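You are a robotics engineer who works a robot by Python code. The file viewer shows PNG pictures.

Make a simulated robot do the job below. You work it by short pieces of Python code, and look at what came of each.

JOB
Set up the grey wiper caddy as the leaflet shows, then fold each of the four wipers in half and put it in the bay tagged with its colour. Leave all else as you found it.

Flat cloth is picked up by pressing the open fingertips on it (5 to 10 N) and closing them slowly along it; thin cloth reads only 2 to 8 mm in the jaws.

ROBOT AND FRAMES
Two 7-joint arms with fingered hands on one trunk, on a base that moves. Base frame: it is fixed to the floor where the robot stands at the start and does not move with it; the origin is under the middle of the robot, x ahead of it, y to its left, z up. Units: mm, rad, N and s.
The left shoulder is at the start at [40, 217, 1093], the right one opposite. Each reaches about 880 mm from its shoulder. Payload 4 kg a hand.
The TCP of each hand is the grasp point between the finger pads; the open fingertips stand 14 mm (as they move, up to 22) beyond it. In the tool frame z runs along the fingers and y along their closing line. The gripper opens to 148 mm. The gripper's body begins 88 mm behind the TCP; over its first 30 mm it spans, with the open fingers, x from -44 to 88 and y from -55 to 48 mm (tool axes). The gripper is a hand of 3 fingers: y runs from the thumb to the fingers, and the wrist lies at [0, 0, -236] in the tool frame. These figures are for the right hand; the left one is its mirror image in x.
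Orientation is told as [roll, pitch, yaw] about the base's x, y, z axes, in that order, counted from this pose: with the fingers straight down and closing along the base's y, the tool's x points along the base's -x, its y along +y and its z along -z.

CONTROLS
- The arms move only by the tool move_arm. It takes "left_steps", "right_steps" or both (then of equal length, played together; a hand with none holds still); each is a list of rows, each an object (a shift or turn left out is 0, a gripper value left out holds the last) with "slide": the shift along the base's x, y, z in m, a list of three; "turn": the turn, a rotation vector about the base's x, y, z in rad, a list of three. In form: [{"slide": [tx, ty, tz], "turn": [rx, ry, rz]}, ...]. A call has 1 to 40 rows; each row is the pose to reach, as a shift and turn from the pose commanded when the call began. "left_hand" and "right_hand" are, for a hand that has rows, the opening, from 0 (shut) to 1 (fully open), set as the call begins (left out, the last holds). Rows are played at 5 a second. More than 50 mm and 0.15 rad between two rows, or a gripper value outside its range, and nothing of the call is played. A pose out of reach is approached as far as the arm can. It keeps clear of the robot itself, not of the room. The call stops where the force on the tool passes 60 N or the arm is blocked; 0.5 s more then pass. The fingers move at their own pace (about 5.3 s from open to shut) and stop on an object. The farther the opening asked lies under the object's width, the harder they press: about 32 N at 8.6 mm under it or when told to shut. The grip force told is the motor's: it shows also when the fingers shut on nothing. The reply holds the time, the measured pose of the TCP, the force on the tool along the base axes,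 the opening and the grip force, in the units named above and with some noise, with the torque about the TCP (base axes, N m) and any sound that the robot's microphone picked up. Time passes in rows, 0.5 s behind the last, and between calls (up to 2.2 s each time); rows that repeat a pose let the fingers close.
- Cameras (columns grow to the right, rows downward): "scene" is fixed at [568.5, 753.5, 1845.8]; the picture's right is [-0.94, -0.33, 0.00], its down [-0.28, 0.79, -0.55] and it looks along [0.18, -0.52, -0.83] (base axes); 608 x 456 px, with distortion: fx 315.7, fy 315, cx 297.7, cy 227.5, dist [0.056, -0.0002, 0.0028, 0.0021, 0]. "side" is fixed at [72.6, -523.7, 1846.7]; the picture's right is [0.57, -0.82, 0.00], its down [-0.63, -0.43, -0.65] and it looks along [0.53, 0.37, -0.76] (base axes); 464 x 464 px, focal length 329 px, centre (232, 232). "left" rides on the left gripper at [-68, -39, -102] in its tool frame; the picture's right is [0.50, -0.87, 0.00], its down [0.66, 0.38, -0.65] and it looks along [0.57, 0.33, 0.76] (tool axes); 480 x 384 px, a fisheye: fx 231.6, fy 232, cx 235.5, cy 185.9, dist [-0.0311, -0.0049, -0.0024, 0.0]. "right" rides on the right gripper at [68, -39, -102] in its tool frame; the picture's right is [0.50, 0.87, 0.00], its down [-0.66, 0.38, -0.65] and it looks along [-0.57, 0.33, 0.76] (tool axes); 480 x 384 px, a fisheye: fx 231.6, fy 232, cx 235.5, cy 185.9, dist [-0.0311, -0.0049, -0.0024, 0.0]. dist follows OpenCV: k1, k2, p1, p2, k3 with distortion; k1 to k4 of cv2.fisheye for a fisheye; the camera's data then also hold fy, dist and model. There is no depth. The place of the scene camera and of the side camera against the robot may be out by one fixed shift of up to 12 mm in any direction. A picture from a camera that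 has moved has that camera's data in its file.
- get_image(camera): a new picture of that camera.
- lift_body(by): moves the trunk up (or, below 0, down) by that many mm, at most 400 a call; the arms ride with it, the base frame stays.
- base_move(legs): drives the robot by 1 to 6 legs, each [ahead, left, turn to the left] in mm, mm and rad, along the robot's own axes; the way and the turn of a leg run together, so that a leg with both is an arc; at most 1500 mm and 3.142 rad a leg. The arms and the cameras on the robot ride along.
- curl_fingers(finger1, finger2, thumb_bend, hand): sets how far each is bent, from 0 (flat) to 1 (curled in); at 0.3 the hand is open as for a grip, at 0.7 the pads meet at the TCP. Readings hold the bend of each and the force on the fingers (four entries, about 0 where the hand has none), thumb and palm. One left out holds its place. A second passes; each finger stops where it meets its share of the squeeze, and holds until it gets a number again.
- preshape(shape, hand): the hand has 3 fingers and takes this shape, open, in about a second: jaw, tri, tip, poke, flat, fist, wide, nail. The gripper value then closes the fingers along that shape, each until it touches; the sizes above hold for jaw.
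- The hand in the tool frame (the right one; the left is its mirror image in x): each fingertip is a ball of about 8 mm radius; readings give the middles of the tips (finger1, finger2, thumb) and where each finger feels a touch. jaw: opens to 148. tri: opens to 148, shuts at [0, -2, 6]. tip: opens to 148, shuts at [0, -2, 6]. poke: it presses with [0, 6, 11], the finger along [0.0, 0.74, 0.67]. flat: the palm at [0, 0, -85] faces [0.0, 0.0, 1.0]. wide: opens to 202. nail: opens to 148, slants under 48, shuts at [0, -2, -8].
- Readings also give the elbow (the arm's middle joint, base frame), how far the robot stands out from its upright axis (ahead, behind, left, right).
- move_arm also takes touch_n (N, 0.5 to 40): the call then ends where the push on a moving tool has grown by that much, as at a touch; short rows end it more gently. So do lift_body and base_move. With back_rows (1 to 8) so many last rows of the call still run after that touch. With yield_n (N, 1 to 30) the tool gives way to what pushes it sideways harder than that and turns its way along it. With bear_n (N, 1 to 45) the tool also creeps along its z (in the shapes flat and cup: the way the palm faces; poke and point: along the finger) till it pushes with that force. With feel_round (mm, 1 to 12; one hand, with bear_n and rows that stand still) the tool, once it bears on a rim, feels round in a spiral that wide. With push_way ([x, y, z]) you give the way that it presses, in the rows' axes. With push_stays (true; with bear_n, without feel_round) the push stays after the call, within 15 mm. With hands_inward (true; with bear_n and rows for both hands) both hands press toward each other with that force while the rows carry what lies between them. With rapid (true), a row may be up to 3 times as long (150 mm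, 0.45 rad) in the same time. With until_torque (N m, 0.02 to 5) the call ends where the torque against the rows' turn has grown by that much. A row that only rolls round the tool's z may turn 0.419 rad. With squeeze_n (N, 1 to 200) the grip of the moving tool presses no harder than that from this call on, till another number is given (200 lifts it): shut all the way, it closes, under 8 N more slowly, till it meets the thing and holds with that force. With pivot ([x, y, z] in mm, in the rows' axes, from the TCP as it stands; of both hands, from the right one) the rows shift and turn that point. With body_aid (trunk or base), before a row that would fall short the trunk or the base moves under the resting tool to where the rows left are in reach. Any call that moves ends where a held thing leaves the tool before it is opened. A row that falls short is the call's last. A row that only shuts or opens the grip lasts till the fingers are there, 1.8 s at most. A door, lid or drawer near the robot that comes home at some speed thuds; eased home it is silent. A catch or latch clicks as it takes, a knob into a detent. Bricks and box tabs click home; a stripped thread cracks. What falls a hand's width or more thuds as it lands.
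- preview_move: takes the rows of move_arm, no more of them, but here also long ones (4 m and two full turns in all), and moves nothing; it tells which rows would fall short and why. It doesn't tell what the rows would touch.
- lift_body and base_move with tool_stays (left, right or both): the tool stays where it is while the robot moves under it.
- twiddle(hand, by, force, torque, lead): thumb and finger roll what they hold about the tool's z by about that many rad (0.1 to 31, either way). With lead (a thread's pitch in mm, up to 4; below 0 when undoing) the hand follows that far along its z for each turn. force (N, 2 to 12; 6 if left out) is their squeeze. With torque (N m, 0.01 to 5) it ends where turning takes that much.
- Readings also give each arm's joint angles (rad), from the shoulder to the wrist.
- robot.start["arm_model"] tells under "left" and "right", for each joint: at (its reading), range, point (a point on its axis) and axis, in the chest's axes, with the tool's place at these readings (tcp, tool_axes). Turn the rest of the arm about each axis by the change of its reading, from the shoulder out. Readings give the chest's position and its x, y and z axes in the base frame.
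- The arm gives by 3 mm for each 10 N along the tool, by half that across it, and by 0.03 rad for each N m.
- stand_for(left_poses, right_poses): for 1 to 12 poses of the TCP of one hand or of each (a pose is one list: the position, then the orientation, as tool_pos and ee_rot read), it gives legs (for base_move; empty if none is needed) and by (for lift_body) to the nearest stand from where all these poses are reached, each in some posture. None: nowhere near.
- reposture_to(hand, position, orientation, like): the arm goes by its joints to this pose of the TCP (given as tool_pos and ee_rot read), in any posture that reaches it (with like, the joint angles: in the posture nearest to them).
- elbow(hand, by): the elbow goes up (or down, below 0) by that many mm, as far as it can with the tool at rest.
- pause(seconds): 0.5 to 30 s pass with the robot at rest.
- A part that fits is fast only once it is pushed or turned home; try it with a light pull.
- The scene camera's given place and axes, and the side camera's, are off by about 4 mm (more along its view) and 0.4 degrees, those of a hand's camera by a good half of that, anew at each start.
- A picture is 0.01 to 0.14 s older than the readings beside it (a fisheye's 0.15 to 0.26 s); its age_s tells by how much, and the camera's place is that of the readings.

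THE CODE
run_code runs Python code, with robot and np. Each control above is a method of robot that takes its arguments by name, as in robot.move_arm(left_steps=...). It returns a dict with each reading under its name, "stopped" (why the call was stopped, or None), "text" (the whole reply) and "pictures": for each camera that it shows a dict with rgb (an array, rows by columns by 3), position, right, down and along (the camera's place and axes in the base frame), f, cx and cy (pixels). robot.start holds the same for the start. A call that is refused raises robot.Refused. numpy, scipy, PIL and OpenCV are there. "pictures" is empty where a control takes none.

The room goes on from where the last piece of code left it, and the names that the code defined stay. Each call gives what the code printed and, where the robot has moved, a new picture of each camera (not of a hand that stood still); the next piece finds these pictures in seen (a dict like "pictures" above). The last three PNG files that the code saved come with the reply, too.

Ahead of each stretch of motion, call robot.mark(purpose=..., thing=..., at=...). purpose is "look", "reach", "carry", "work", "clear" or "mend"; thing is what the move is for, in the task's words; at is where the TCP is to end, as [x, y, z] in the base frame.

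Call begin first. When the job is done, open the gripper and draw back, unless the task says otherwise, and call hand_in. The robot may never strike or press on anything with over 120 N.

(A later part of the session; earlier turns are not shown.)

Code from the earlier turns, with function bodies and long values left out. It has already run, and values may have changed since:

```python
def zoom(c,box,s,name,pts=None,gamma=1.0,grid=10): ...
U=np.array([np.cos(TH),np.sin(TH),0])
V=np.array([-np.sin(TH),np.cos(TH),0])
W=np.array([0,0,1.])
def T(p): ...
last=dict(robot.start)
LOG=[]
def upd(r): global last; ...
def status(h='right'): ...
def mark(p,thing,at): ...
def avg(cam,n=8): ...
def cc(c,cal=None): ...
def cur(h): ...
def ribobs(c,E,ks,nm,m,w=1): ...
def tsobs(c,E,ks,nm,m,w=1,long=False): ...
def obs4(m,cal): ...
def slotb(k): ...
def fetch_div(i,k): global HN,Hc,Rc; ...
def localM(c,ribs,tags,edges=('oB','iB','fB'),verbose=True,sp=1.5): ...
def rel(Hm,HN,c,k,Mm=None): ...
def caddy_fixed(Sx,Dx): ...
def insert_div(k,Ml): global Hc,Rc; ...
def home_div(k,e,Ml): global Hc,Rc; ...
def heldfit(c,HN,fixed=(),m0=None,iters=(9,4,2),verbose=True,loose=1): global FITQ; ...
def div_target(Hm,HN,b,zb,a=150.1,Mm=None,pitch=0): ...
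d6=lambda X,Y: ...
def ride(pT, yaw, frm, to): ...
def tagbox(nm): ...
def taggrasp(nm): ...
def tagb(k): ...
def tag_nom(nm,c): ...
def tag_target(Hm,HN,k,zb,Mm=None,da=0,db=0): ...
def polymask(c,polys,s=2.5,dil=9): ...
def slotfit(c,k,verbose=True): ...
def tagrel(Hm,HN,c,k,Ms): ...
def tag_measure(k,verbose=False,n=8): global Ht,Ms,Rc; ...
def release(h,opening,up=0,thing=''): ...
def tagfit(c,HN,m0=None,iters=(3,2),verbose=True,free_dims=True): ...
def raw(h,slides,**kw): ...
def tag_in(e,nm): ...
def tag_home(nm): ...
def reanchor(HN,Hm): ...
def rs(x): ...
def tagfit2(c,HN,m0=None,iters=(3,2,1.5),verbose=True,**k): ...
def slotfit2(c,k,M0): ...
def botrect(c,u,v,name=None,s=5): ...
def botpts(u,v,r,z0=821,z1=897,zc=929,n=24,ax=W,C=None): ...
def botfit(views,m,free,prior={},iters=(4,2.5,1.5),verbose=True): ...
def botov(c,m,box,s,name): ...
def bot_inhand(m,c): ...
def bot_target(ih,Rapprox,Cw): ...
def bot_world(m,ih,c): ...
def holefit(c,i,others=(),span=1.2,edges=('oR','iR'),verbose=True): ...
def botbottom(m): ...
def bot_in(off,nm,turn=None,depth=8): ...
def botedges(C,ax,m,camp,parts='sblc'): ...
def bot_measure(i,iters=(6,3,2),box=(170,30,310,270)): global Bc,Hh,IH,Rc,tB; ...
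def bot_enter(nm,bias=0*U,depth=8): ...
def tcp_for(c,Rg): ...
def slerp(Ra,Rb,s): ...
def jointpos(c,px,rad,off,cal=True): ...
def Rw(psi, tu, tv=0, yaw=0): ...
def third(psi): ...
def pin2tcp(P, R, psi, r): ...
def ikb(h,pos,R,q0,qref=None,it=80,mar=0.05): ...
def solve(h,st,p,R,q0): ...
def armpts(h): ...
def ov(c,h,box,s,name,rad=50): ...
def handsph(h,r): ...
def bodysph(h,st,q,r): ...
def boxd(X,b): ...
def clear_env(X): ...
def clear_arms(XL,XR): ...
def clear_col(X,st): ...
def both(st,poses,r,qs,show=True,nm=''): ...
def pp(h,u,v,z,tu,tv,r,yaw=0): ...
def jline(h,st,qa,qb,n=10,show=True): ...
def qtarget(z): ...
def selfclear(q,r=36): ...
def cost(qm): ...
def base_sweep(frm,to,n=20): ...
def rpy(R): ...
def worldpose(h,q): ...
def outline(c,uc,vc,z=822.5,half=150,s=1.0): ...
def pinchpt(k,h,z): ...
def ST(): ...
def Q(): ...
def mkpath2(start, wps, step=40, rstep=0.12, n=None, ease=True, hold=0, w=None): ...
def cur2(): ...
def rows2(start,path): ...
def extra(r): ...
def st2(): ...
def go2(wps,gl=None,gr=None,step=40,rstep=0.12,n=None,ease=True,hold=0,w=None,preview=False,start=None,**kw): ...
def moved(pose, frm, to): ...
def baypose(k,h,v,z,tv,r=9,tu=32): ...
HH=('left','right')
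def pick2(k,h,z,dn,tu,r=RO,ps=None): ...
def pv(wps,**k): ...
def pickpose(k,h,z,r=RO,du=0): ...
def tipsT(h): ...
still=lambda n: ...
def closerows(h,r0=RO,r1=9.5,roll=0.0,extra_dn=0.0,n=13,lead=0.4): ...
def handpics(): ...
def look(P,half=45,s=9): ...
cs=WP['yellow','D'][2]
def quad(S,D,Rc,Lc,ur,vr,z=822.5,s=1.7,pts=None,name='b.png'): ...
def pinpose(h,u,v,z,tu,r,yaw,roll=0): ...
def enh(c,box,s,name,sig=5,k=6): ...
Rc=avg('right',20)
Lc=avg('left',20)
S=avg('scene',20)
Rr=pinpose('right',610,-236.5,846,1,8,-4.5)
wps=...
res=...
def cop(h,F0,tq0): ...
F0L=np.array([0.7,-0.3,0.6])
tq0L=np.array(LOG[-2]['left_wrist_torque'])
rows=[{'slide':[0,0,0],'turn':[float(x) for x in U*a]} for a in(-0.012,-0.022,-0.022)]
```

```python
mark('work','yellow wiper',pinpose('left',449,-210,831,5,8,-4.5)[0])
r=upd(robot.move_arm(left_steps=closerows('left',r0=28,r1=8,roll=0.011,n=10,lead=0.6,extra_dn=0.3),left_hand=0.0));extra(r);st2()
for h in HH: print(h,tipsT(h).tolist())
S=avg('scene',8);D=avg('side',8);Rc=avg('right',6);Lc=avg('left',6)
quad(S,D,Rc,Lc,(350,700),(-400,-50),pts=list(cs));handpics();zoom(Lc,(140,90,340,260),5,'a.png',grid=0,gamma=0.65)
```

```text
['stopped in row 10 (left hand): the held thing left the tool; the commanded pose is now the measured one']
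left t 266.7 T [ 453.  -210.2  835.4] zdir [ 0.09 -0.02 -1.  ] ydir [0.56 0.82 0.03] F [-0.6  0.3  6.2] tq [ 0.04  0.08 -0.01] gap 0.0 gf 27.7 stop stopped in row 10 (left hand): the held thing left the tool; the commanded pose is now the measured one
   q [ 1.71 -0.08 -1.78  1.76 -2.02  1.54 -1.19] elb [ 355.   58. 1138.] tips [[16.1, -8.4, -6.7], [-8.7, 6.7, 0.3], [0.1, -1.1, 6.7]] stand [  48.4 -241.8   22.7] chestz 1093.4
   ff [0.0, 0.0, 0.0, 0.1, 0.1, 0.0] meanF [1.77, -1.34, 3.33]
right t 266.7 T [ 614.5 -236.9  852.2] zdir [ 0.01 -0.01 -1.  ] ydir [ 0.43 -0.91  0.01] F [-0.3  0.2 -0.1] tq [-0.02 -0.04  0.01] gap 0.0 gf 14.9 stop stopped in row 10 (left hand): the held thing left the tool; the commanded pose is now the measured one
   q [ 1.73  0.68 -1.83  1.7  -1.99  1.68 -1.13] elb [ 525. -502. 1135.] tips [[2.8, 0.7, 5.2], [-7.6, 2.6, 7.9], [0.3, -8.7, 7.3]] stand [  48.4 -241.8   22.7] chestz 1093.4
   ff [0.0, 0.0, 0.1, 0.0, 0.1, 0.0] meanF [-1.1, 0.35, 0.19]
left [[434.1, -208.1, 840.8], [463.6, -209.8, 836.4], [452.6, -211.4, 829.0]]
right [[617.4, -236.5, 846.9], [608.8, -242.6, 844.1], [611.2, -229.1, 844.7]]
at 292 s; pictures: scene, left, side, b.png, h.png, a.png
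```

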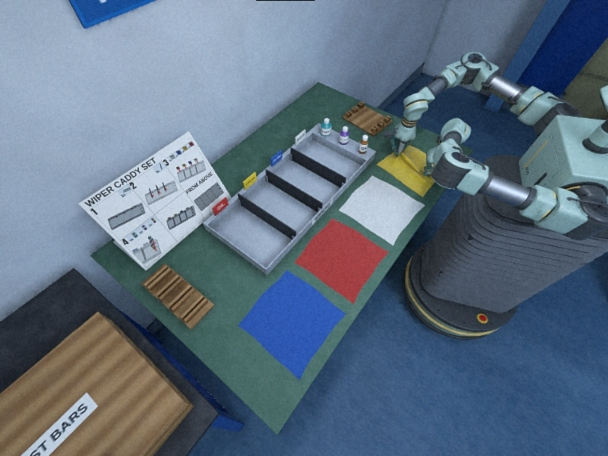

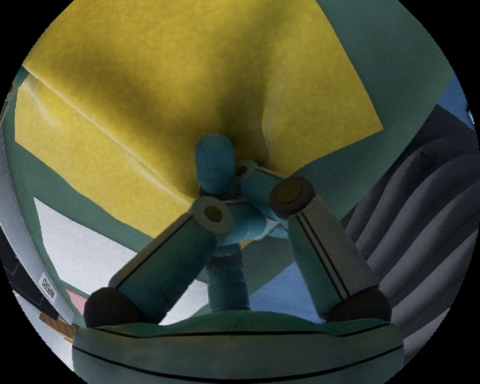

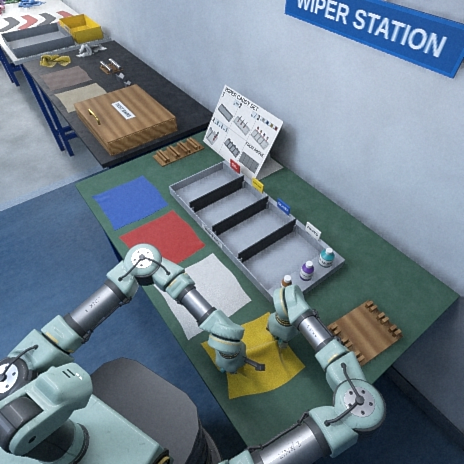

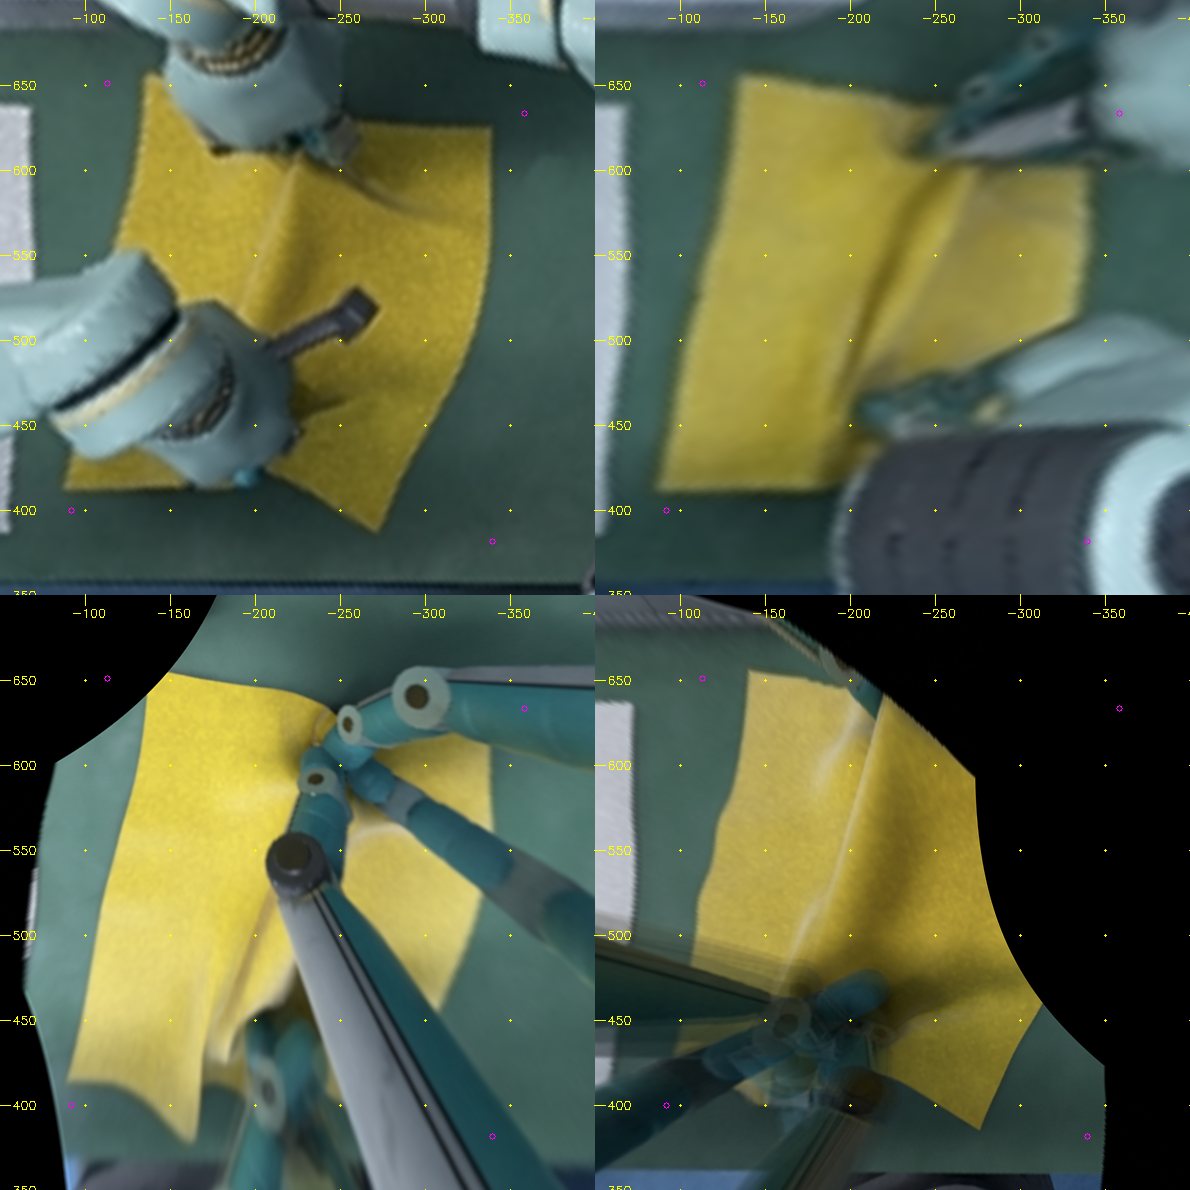

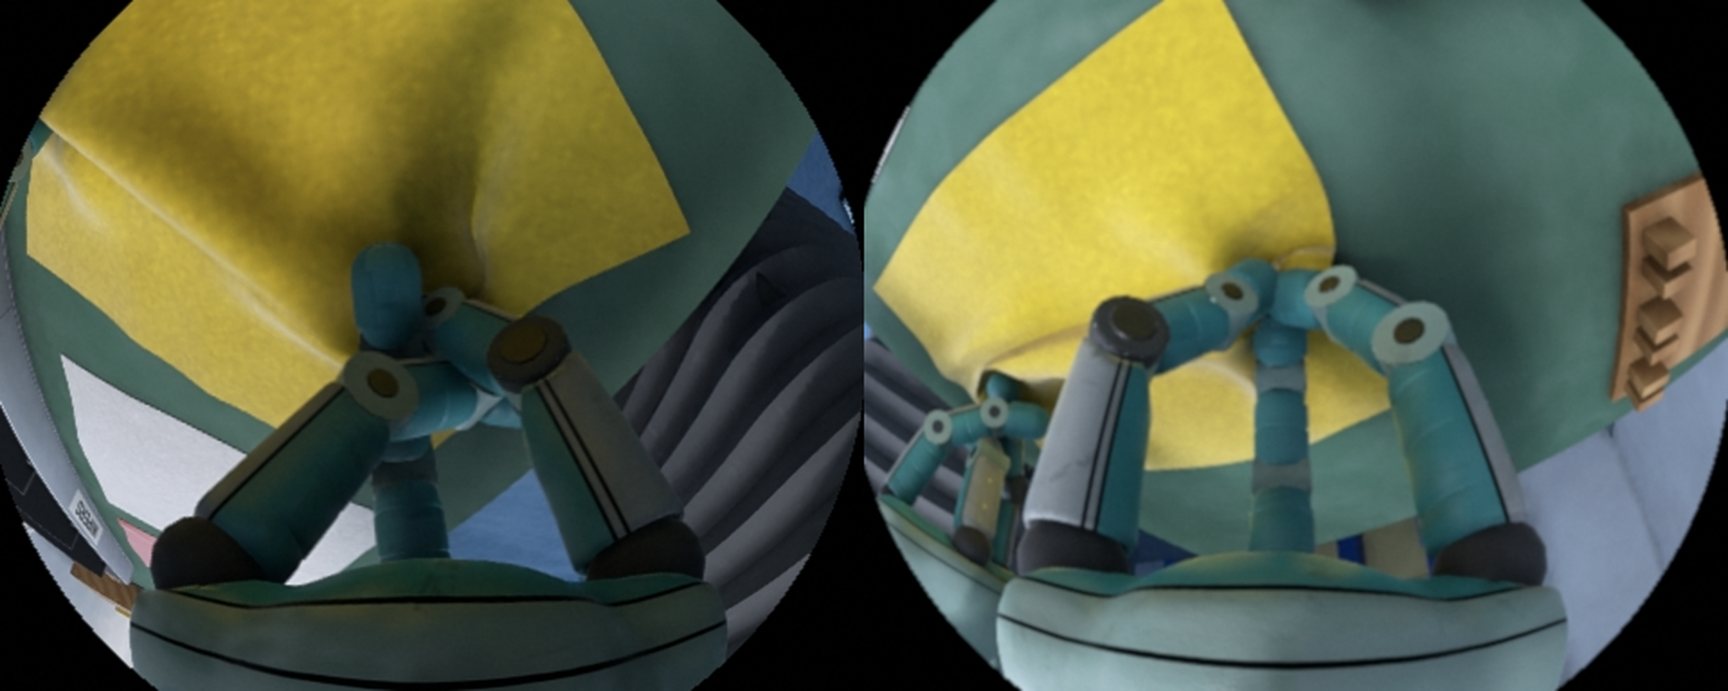

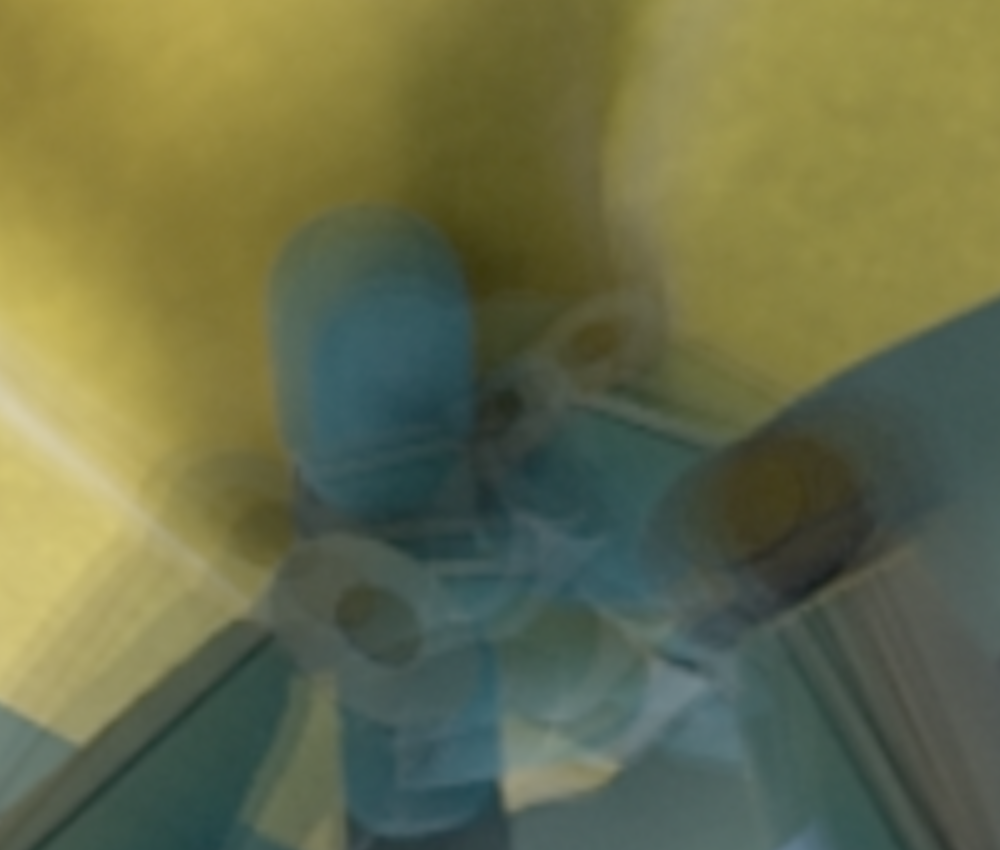

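```python
r=robot.get_image(camera='left');print(r['text'][:900])
c=dict(r['pictures']['left']);c['name']='left';zoom(c,(120,80,360,300),4,'a.png',grid=0,gamma=0.6)
r2=robot.get_image(camera='right');print(r2['text'][:200])
c=dict(r2['pictures']['right']);c['name']='right';zoom(c,(0,160,180,310),6,'b.png',grid=0)
```

```text
taken
taken
at 295 s; pictures: a.png, b.png
```

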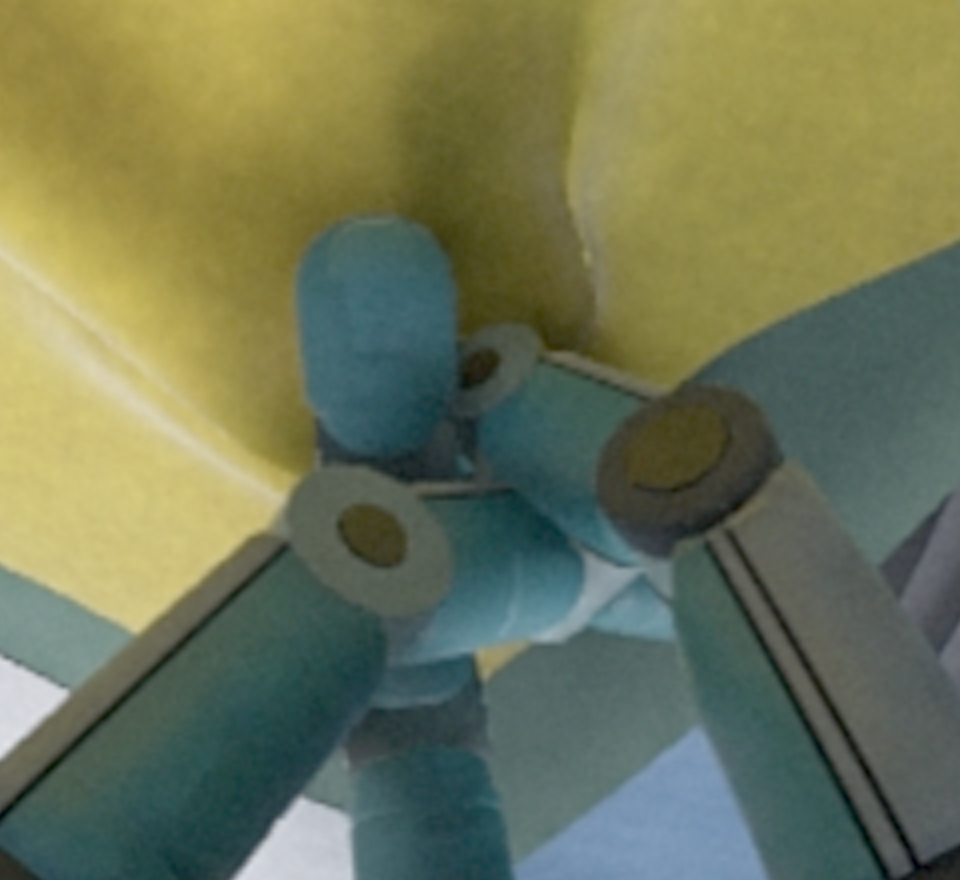

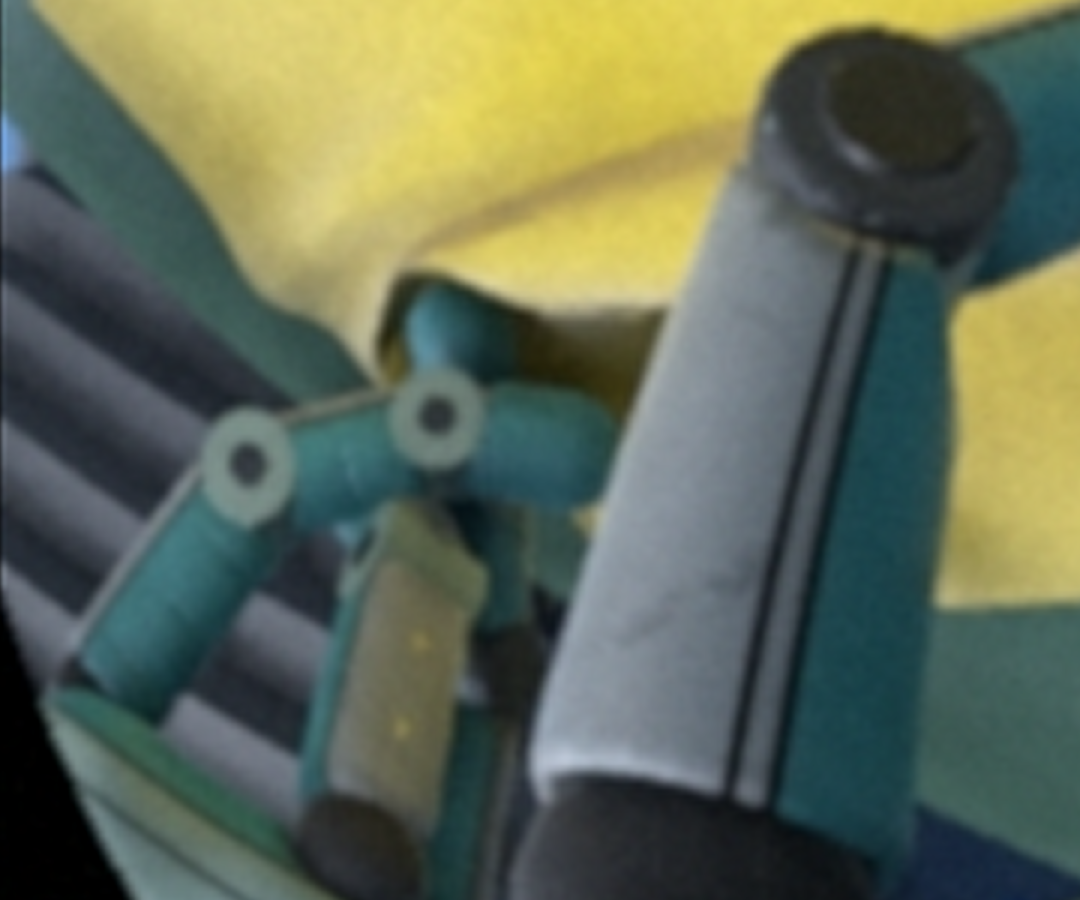

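```python
mark('mend','yellow wiper',pinpose('left',449,-210,860,5,28,-4.5)[0])
rows=[{'slide':[0,0,z/1000]} for z in (8,17,25,30,32,32,32)]
r=upd(robot.move_arm(left_steps=rows,left_hand=30/148,squeeze_n=10));extra(r);st2()
t0=last['clock']
S=avg('scene',2);D=avg('side',2);Rc=avg('right',2);Lc=avg('left',2)
quad(S,D,Rc,Lc,(350,700),(-400,-50),pts=list(cs))
zoom(Lc,(100,0,440,300),3.5,'a.png',grid=0,gamma=0.65)
```

```text
left t 296.7 T [ 452.  -210.4  867.6] zdir [ 0.09 -0.02 -1.  ] ydir [0.56 0.82 0.03] F [ 0.9 -0.  -0.7] tq [-0.    0.17 -0.02] gap 30.3 gf 0.1 stop None
   q [ 1.76 -0.07 -1.74  1.76 -1.97  1.58 -1.21] elb [ 351.   59. 1158.] tips [[-20.4, 11.2, 6.5], [18.9, 12.0, 5.8], [0.4, -23.1, 5.8]] stand [  48.4 -241.8   22.7] chestz 1093.4
   ff [0.0, 0.0, 0.1, 0.0, 0.0, 0.1] meanF [0.82, -0.08, -0.7]
right t 296.7 T [ 614.5 -236.9  852.1] zdir [ 0.01 -0.01 -1.  ] ydir [ 0.43 -0.91  0.01] F [-1.   0.1  0.1] tq [ 0.01 -0.15  0.01] gap 0.0 gf 14.4 stop None
   q [ 1.74  0.69 -1.83  1.7  -1.99  1.68 -1.13] elb [ 525. -502. 1136.] tips [[2.8, 0.7, 5.2], [-7.6, 2.6, 7.9], [0.3, -8.7, 7.3]] stand [  48.4 -241.8   22.7] chestz 1093.4
   ff [0.1, 0.0, 0.0, 0.1, 0.0, 0.0] meanF [-0.64, 0.26, 0.16]
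at 297 s; pictures: scene, left, side, b.png, a.png
```

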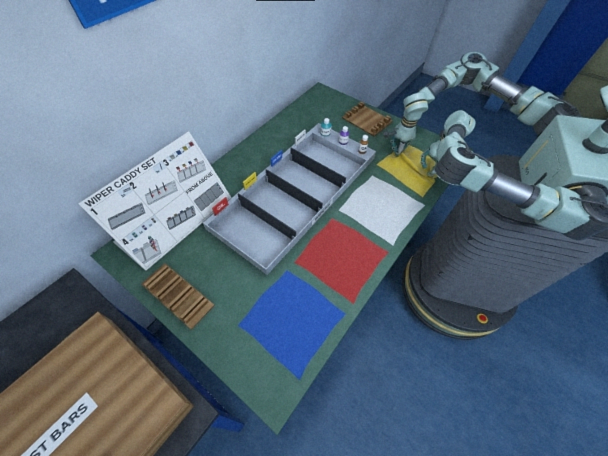

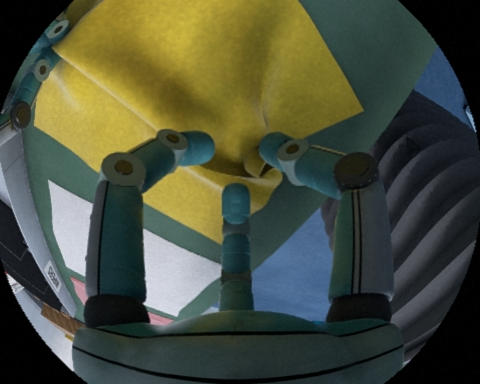

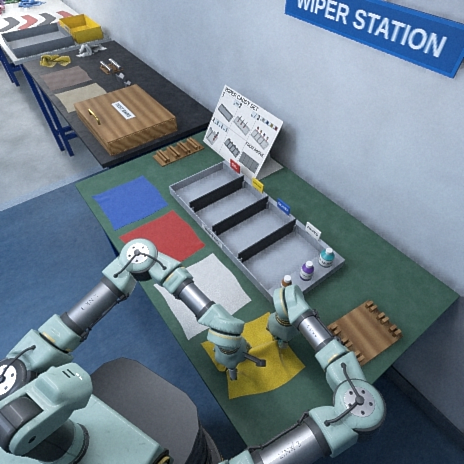

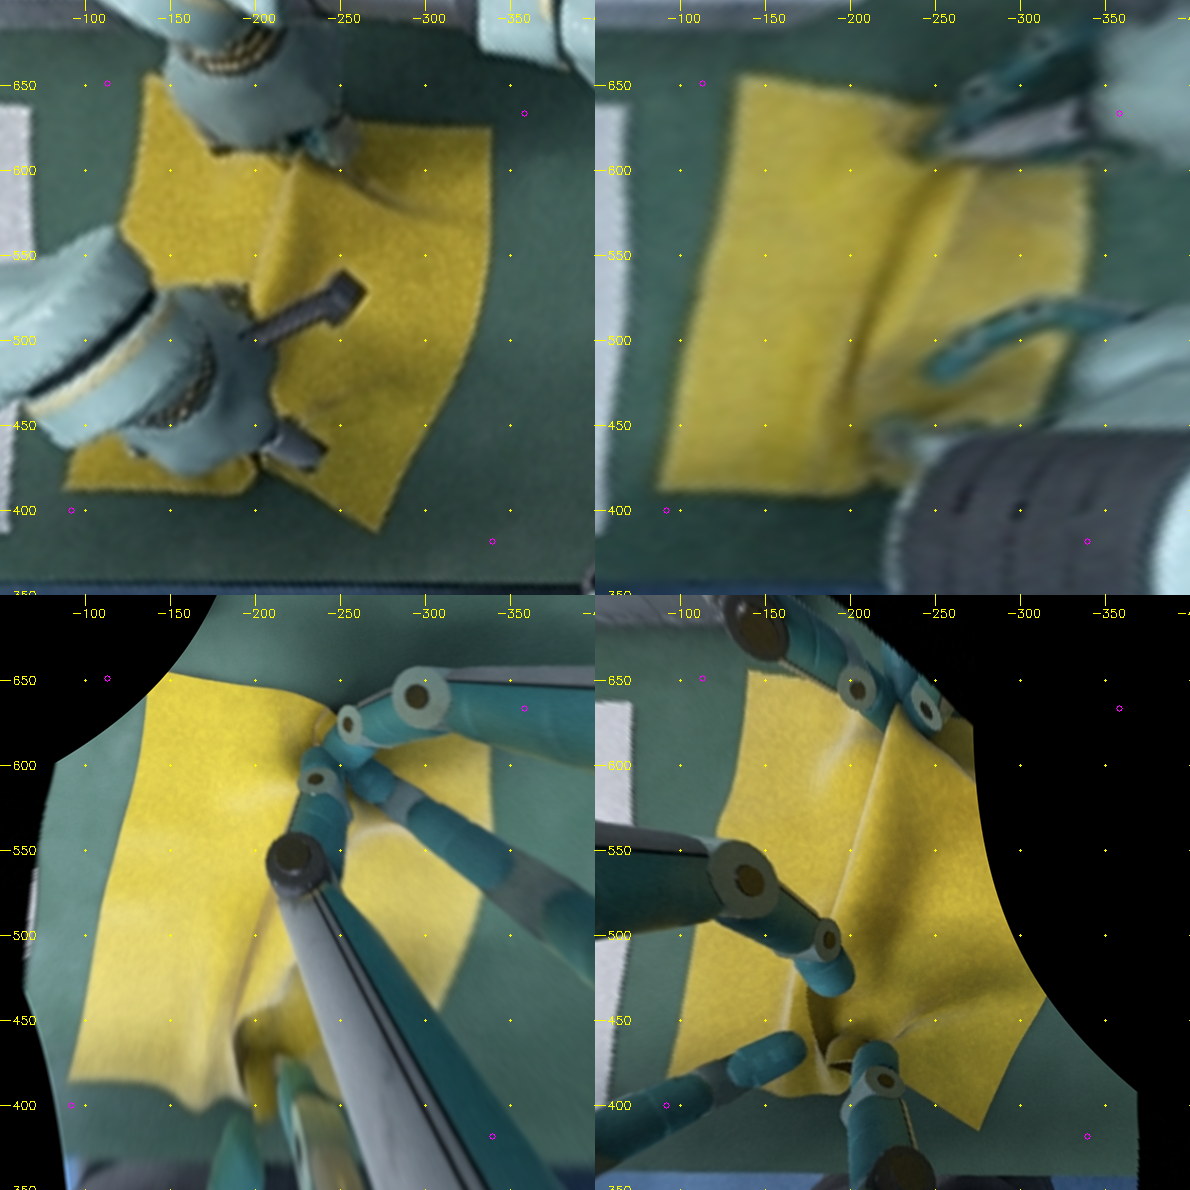

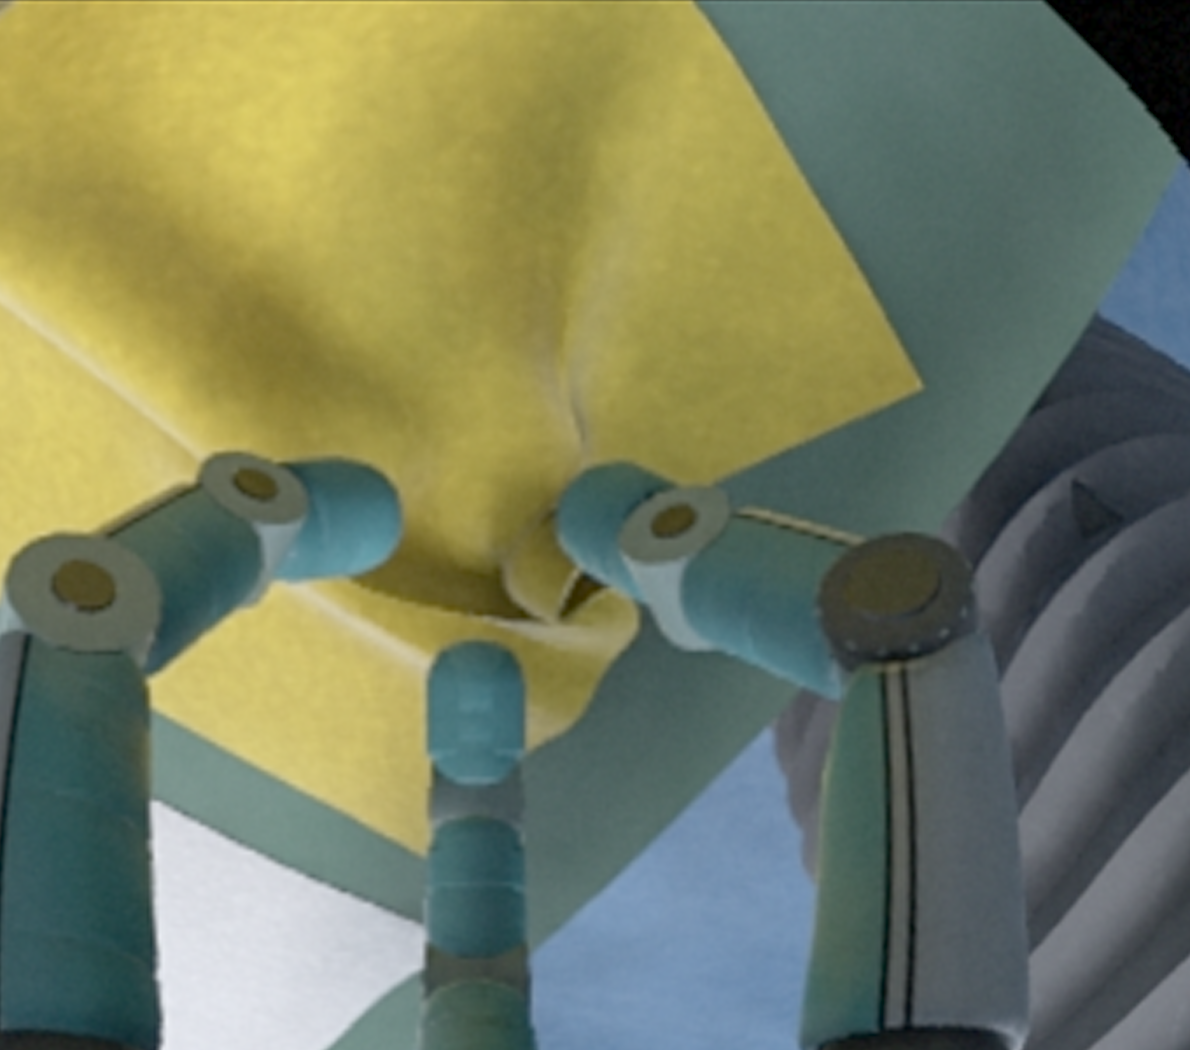

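```python
s0=cur2();pR=s0['right']
def one(h,wps,**k):
    s={h:cur(h)};return rows2(s,mkpath2(s,[{h:w} for w in wps],**k))
A=pinpose('left',422.5,-242.5,835.5,5,23,-4.5,0.06)
mark('mend','yellow wiper',A[0]-55*V)
r=upd(robot.move_arm(**one('left',[(A[0]+16*W+6*U+7*V,A[1]),A],step=18)));status('left');print(tipsT('left').tolist())
sl=[0,0,0,4,12,22,32,42,50,55,57]
rows=[{'slide':[float(x)/1000 for x in (-s*V-0.07*s*U)]} for s in sl]
r=upd(robot.move_arm(left_steps=rows,bear_n=5,push_way=[0,0,-1]));extra(r);st2();print(tipsT('left').tolist())
S=avg('scene',2);D=avg('side',2);Rc=avg('right',2);Lc=avg('left',2)
quad(S,D,Rc,Lc,(350,700),(-400,-50),pts=list(cs))
```

```text
left t 298.2 T [ 433.3 -244.1  842.9] zdir [ 0.09  0.05 -0.99] ydir [0.56 0.82 0.1 ] F [ 0.4 -0.4  0. ] tq [0.08 0.09 0.01] gap 30.3 gf 0.1 stop None
   q [ 1.75 -0.21 -1.79  1.74 -2.01  1.6  -1.11] elb [ 361.   11. 1151.] tips [[-20.4, 11.2, 6.5], [18.9, 12.0, 5.8], [0.4, -23.1, 5.8]] stand [  48.4 -241.8   22.7] chestz 1093.4
[[457.0, -246.2, 838.5], [425.2, -223.1, 837.5], [420.5, -262.5, 834.9]]
left t 301.0 T [ 430.3 -299.5  839.1] zdir [ 0.09  0.05 -0.99] ydir [0.56 0.82 0.1 ] F [2.3 5.6 6.3] tq [-0.15  0.29 -0.05] gap 30.3 gf 0.1 stop None
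   q [ 1.74 -0.36 -1.78  1.61 -1.99  1.61 -1.1 ] elb [ 363.  -44. 1145.] tips [[-19.3, 12.4, 6.1], [18.9, 12.0, 5.8], [0.4, -23.1, 5.8]] stand [  48.4 -241.8   22.7] chestz 1093.4
   ff [0.2, 0.0, 0.0, 0.1, 0.1, 0.0] meanF [0.82, -0.08, -0.7]
right t 301.0 T [ 614.4 -236.7  852.1] zdir [ 0.01 -0.01 -1.  ] ydir [ 0.43 -0.91  0.01] F [-0.7  0.1  0.1] tq [-0.01 -0.11  0.  ] gap 0.0 gf 14.3 stop None
   q [ 1.74  0.68 -1.83  1.7  -1.99  1.68 -1.13] elb [ 525. -502. 1136.] tips [[2.8, 0.7, 5.2], [-7.6, 2.6, 7.9], [0.3, -8.7, 7.3]] stand [  48.4 -241.8   22.7] chestz 1093.4
   ff [0.0, 0.0, 0.0, 0.1, 0.1, 0.0] meanF [-0.64, 0.26, 0.16]
[[453.7, -299.9, 835.1], [422.1, -278.5, 833.6], [417.5, -317.9, 831.1]]
at 301 s; pictures: scene, left, side, b.png
```

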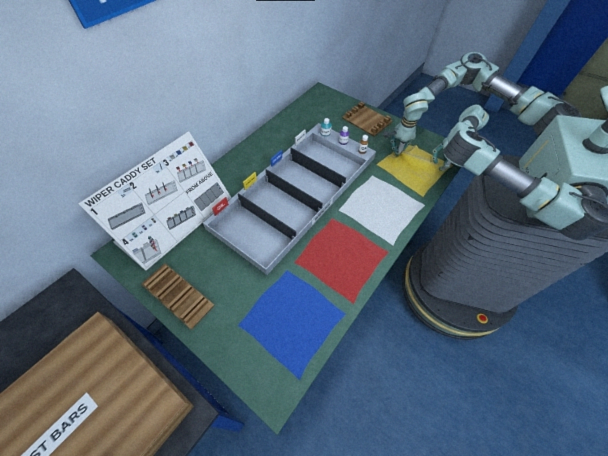

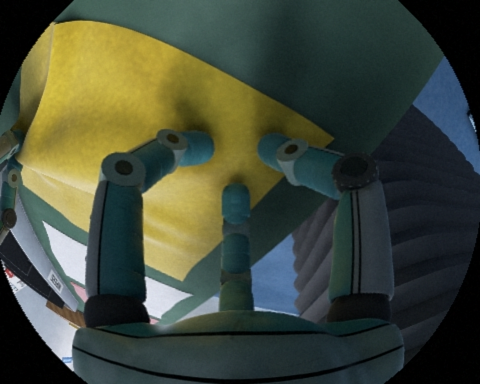

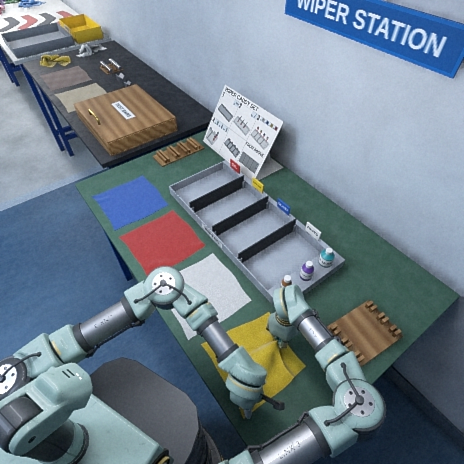

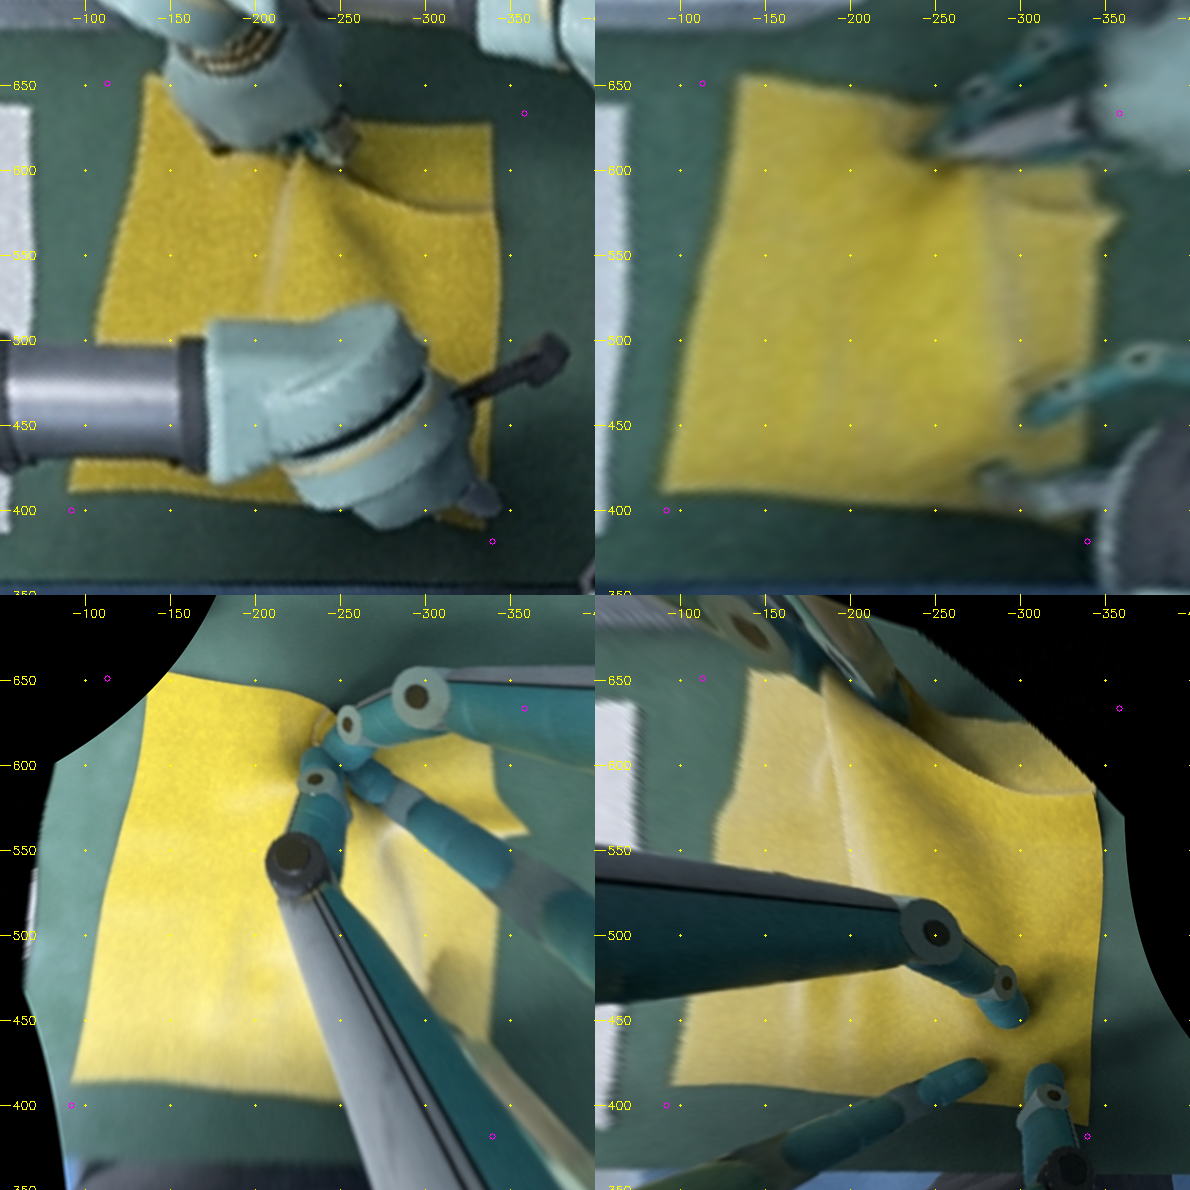

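```python
p,R=cur('left')
A=pinpose('left',443,-217.5,834.5,5,27,-5.4,-0.005)
mark('reach','yellow wiper',A[0])
r=upd(robot.move_arm(**one('left',[(p+12*W+3*V,R),(A[0]+14*W-18*V,A[1]),A],step=20,hold=1),left_hand=38/148,squeeze_n=14));status('left');print(tipsT('left').tolist())
F0L=np.array(last['left_contact_force']);tq0L=np.array(last['left_wrist_torque'])
r=upd(robot.move_arm(left_steps=still(5),bear_n=8,push_way=[0,0,-1]));status('left');print(last['left_finger forces'],cop('left',F0L,tq0L),tipsT('left').tolist())
```

```text
left t 303.1 T [ 454.8 -220.3  839.5] zdir [ 0.08 -0.02 -1.  ] ydir [0.58 0.81 0.04] F [ 0.2 -0.9  0.4] tq [0.15 0.06 0.01] gap 37.7 gf 0.0 stop None
   q [ 1.73 -0.12 -1.79  1.72 -1.98  1.53 -1.21] elb [ 357.   46. 1143.] tips [[-23.0, 13.2, 5.9], [22.5, 13.7, 6.6], [-0.3, -27.9, 5.8]] stand [  48.4 -241.8   22.7] chestz 1093.4
[[481.6, -223.0, 835.8], [445.1, -196.2, 831.7], [439.4, -243.3, 832.8]]
left t 304.5 T [ 454.9 -220.4  837.9] zdir [ 0.08 -0.02 -1.  ] ydir [0.58 0.81 0.03] F [-1.4  0.8  9.2] tq [ 0.1   0.15 -0.01] gap 38.9 gf 0.0 stop None
   q [ 1.72 -0.12 -1.8   1.71 -1.98  1.52 -1.21] elb [ 357.   45. 1142.] tips [[-23.0, 13.2, 5.9], [22.5, 13.7, 6.6], [-0.3, -27.9, 5.8]] stand [  48.3 -241.8   22.7] chestz 1093.4
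[0.1, 0.5, 0.0, 0.1, 0.1, 0.0] (array([-10.1,  -5.7]), np.float64(8.8)) [[481.7, -223.1, 834.2], [445.1, -196.3, 830.1], [439.5, -243.4, 831.2]]
at 305 s; pictures: scene, left, side
```

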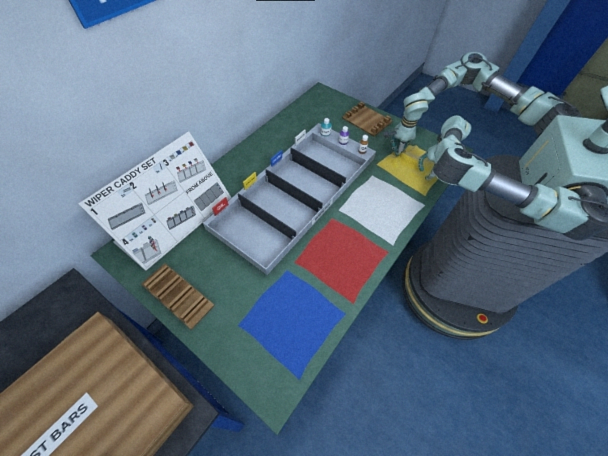

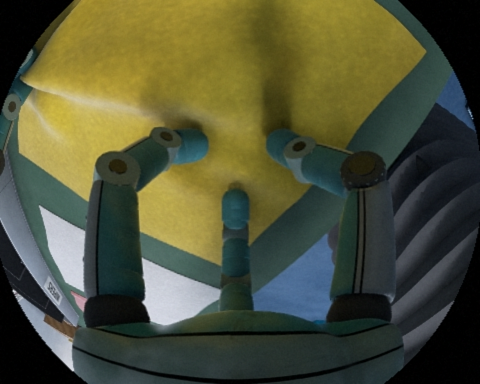

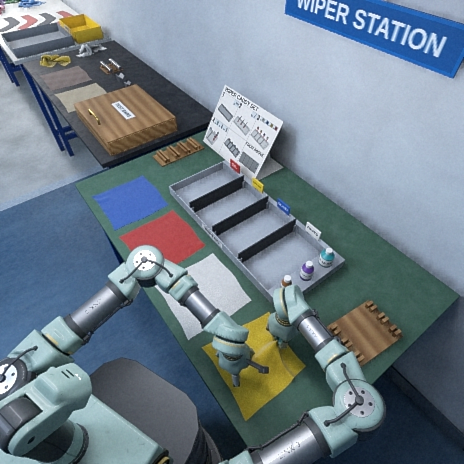

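```python
mark('work','yellow wiper',pinpose('left',443,-219,831,5,9,-5.4)[0])
r=upd(robot.move_arm(left_steps=closerows('left',r0=27,r1=9.5,roll=-0.002,n=9,lead=0.4),left_hand=2/148,squeeze_n=14));extra(r);st2();print(last['left_bend'])
for h in HH: print(h,tipsT(h).tolist())
def snap(cam):
    c=dict(robot.get_image(camera=cam)['pictures'][cam]);c['name']=cam;return c
S,D,Rc,Lc=[snap(k) for k in('scene','side','right','left')]
quad(S,D,Rc,Lc,(350,700),(-400,-50),pts=[(411,-91),(388,-337)]);zoom(Lc,(140,90,340,260),5,'a.png',grid=0,gamma=0.65)
```

```text
left t 306.9 T [ 445.9 -219.4  833.6] zdir [ 0.08 -0.02 -1.  ] ydir [0.58 0.81 0.03] F [ 0.3 -1.5 -0.6] tq [0.23 0.08 0.01] gap 11.8 gf 14.0 stop None
   q [ 1.72 -0.11 -1.8   1.76 -2.    1.52 -1.17] elb [ 357.   48. 1140.] tips [[15.3, -8.6, -7.7], [5.1, 4.4, -0.5], [-0.1, -9.0, 0.7]] stand [  48.3 -241.7   22.7] chestz 1093.3
   ff [0.0, 0.1, 0.0, 0.0, 0.1, 0.0] meanF [2.3, -2.31, 4.3]
right t 306.9 T [ 614.6 -236.9  852.1] zdir [ 0.01 -0.01 -1.  ] ydir [ 0.43 -0.91  0.01] F [-0.4 -0.8 -0.2] tq [ 0.11 -0.06  0.01] gap 0.0 gf 14.2 stop None
   q [ 1.74  0.68 -1.83  1.7  -1.99  1.68 -1.13] elb [ 525. -502. 1136.] tips [[2.8, 0.7, 5.2], [-7.6, 2.6, 7.9], [0.3, -8.7, 7.3]] stand [  48.3 -241.7   22.7] chestz 1093.3
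   ff [0.0, 0.0, 0.0, 0.0, 0.0, 0.0] meanF [-0.61, -0.51, -0.52]
[0.82, 0.72, 0.66]
left [[427.9, -217.4, 839.8], [444.3, -212.8, 833.9], [440.9, -226.8, 832.6]]
right [[617.5, -236.4, 846.9], [608.9, -242.5, 844.1], [611.2, -228.9, 844.7]]
at 307 s; pictures: scene, left, side, b.png, a.png
```

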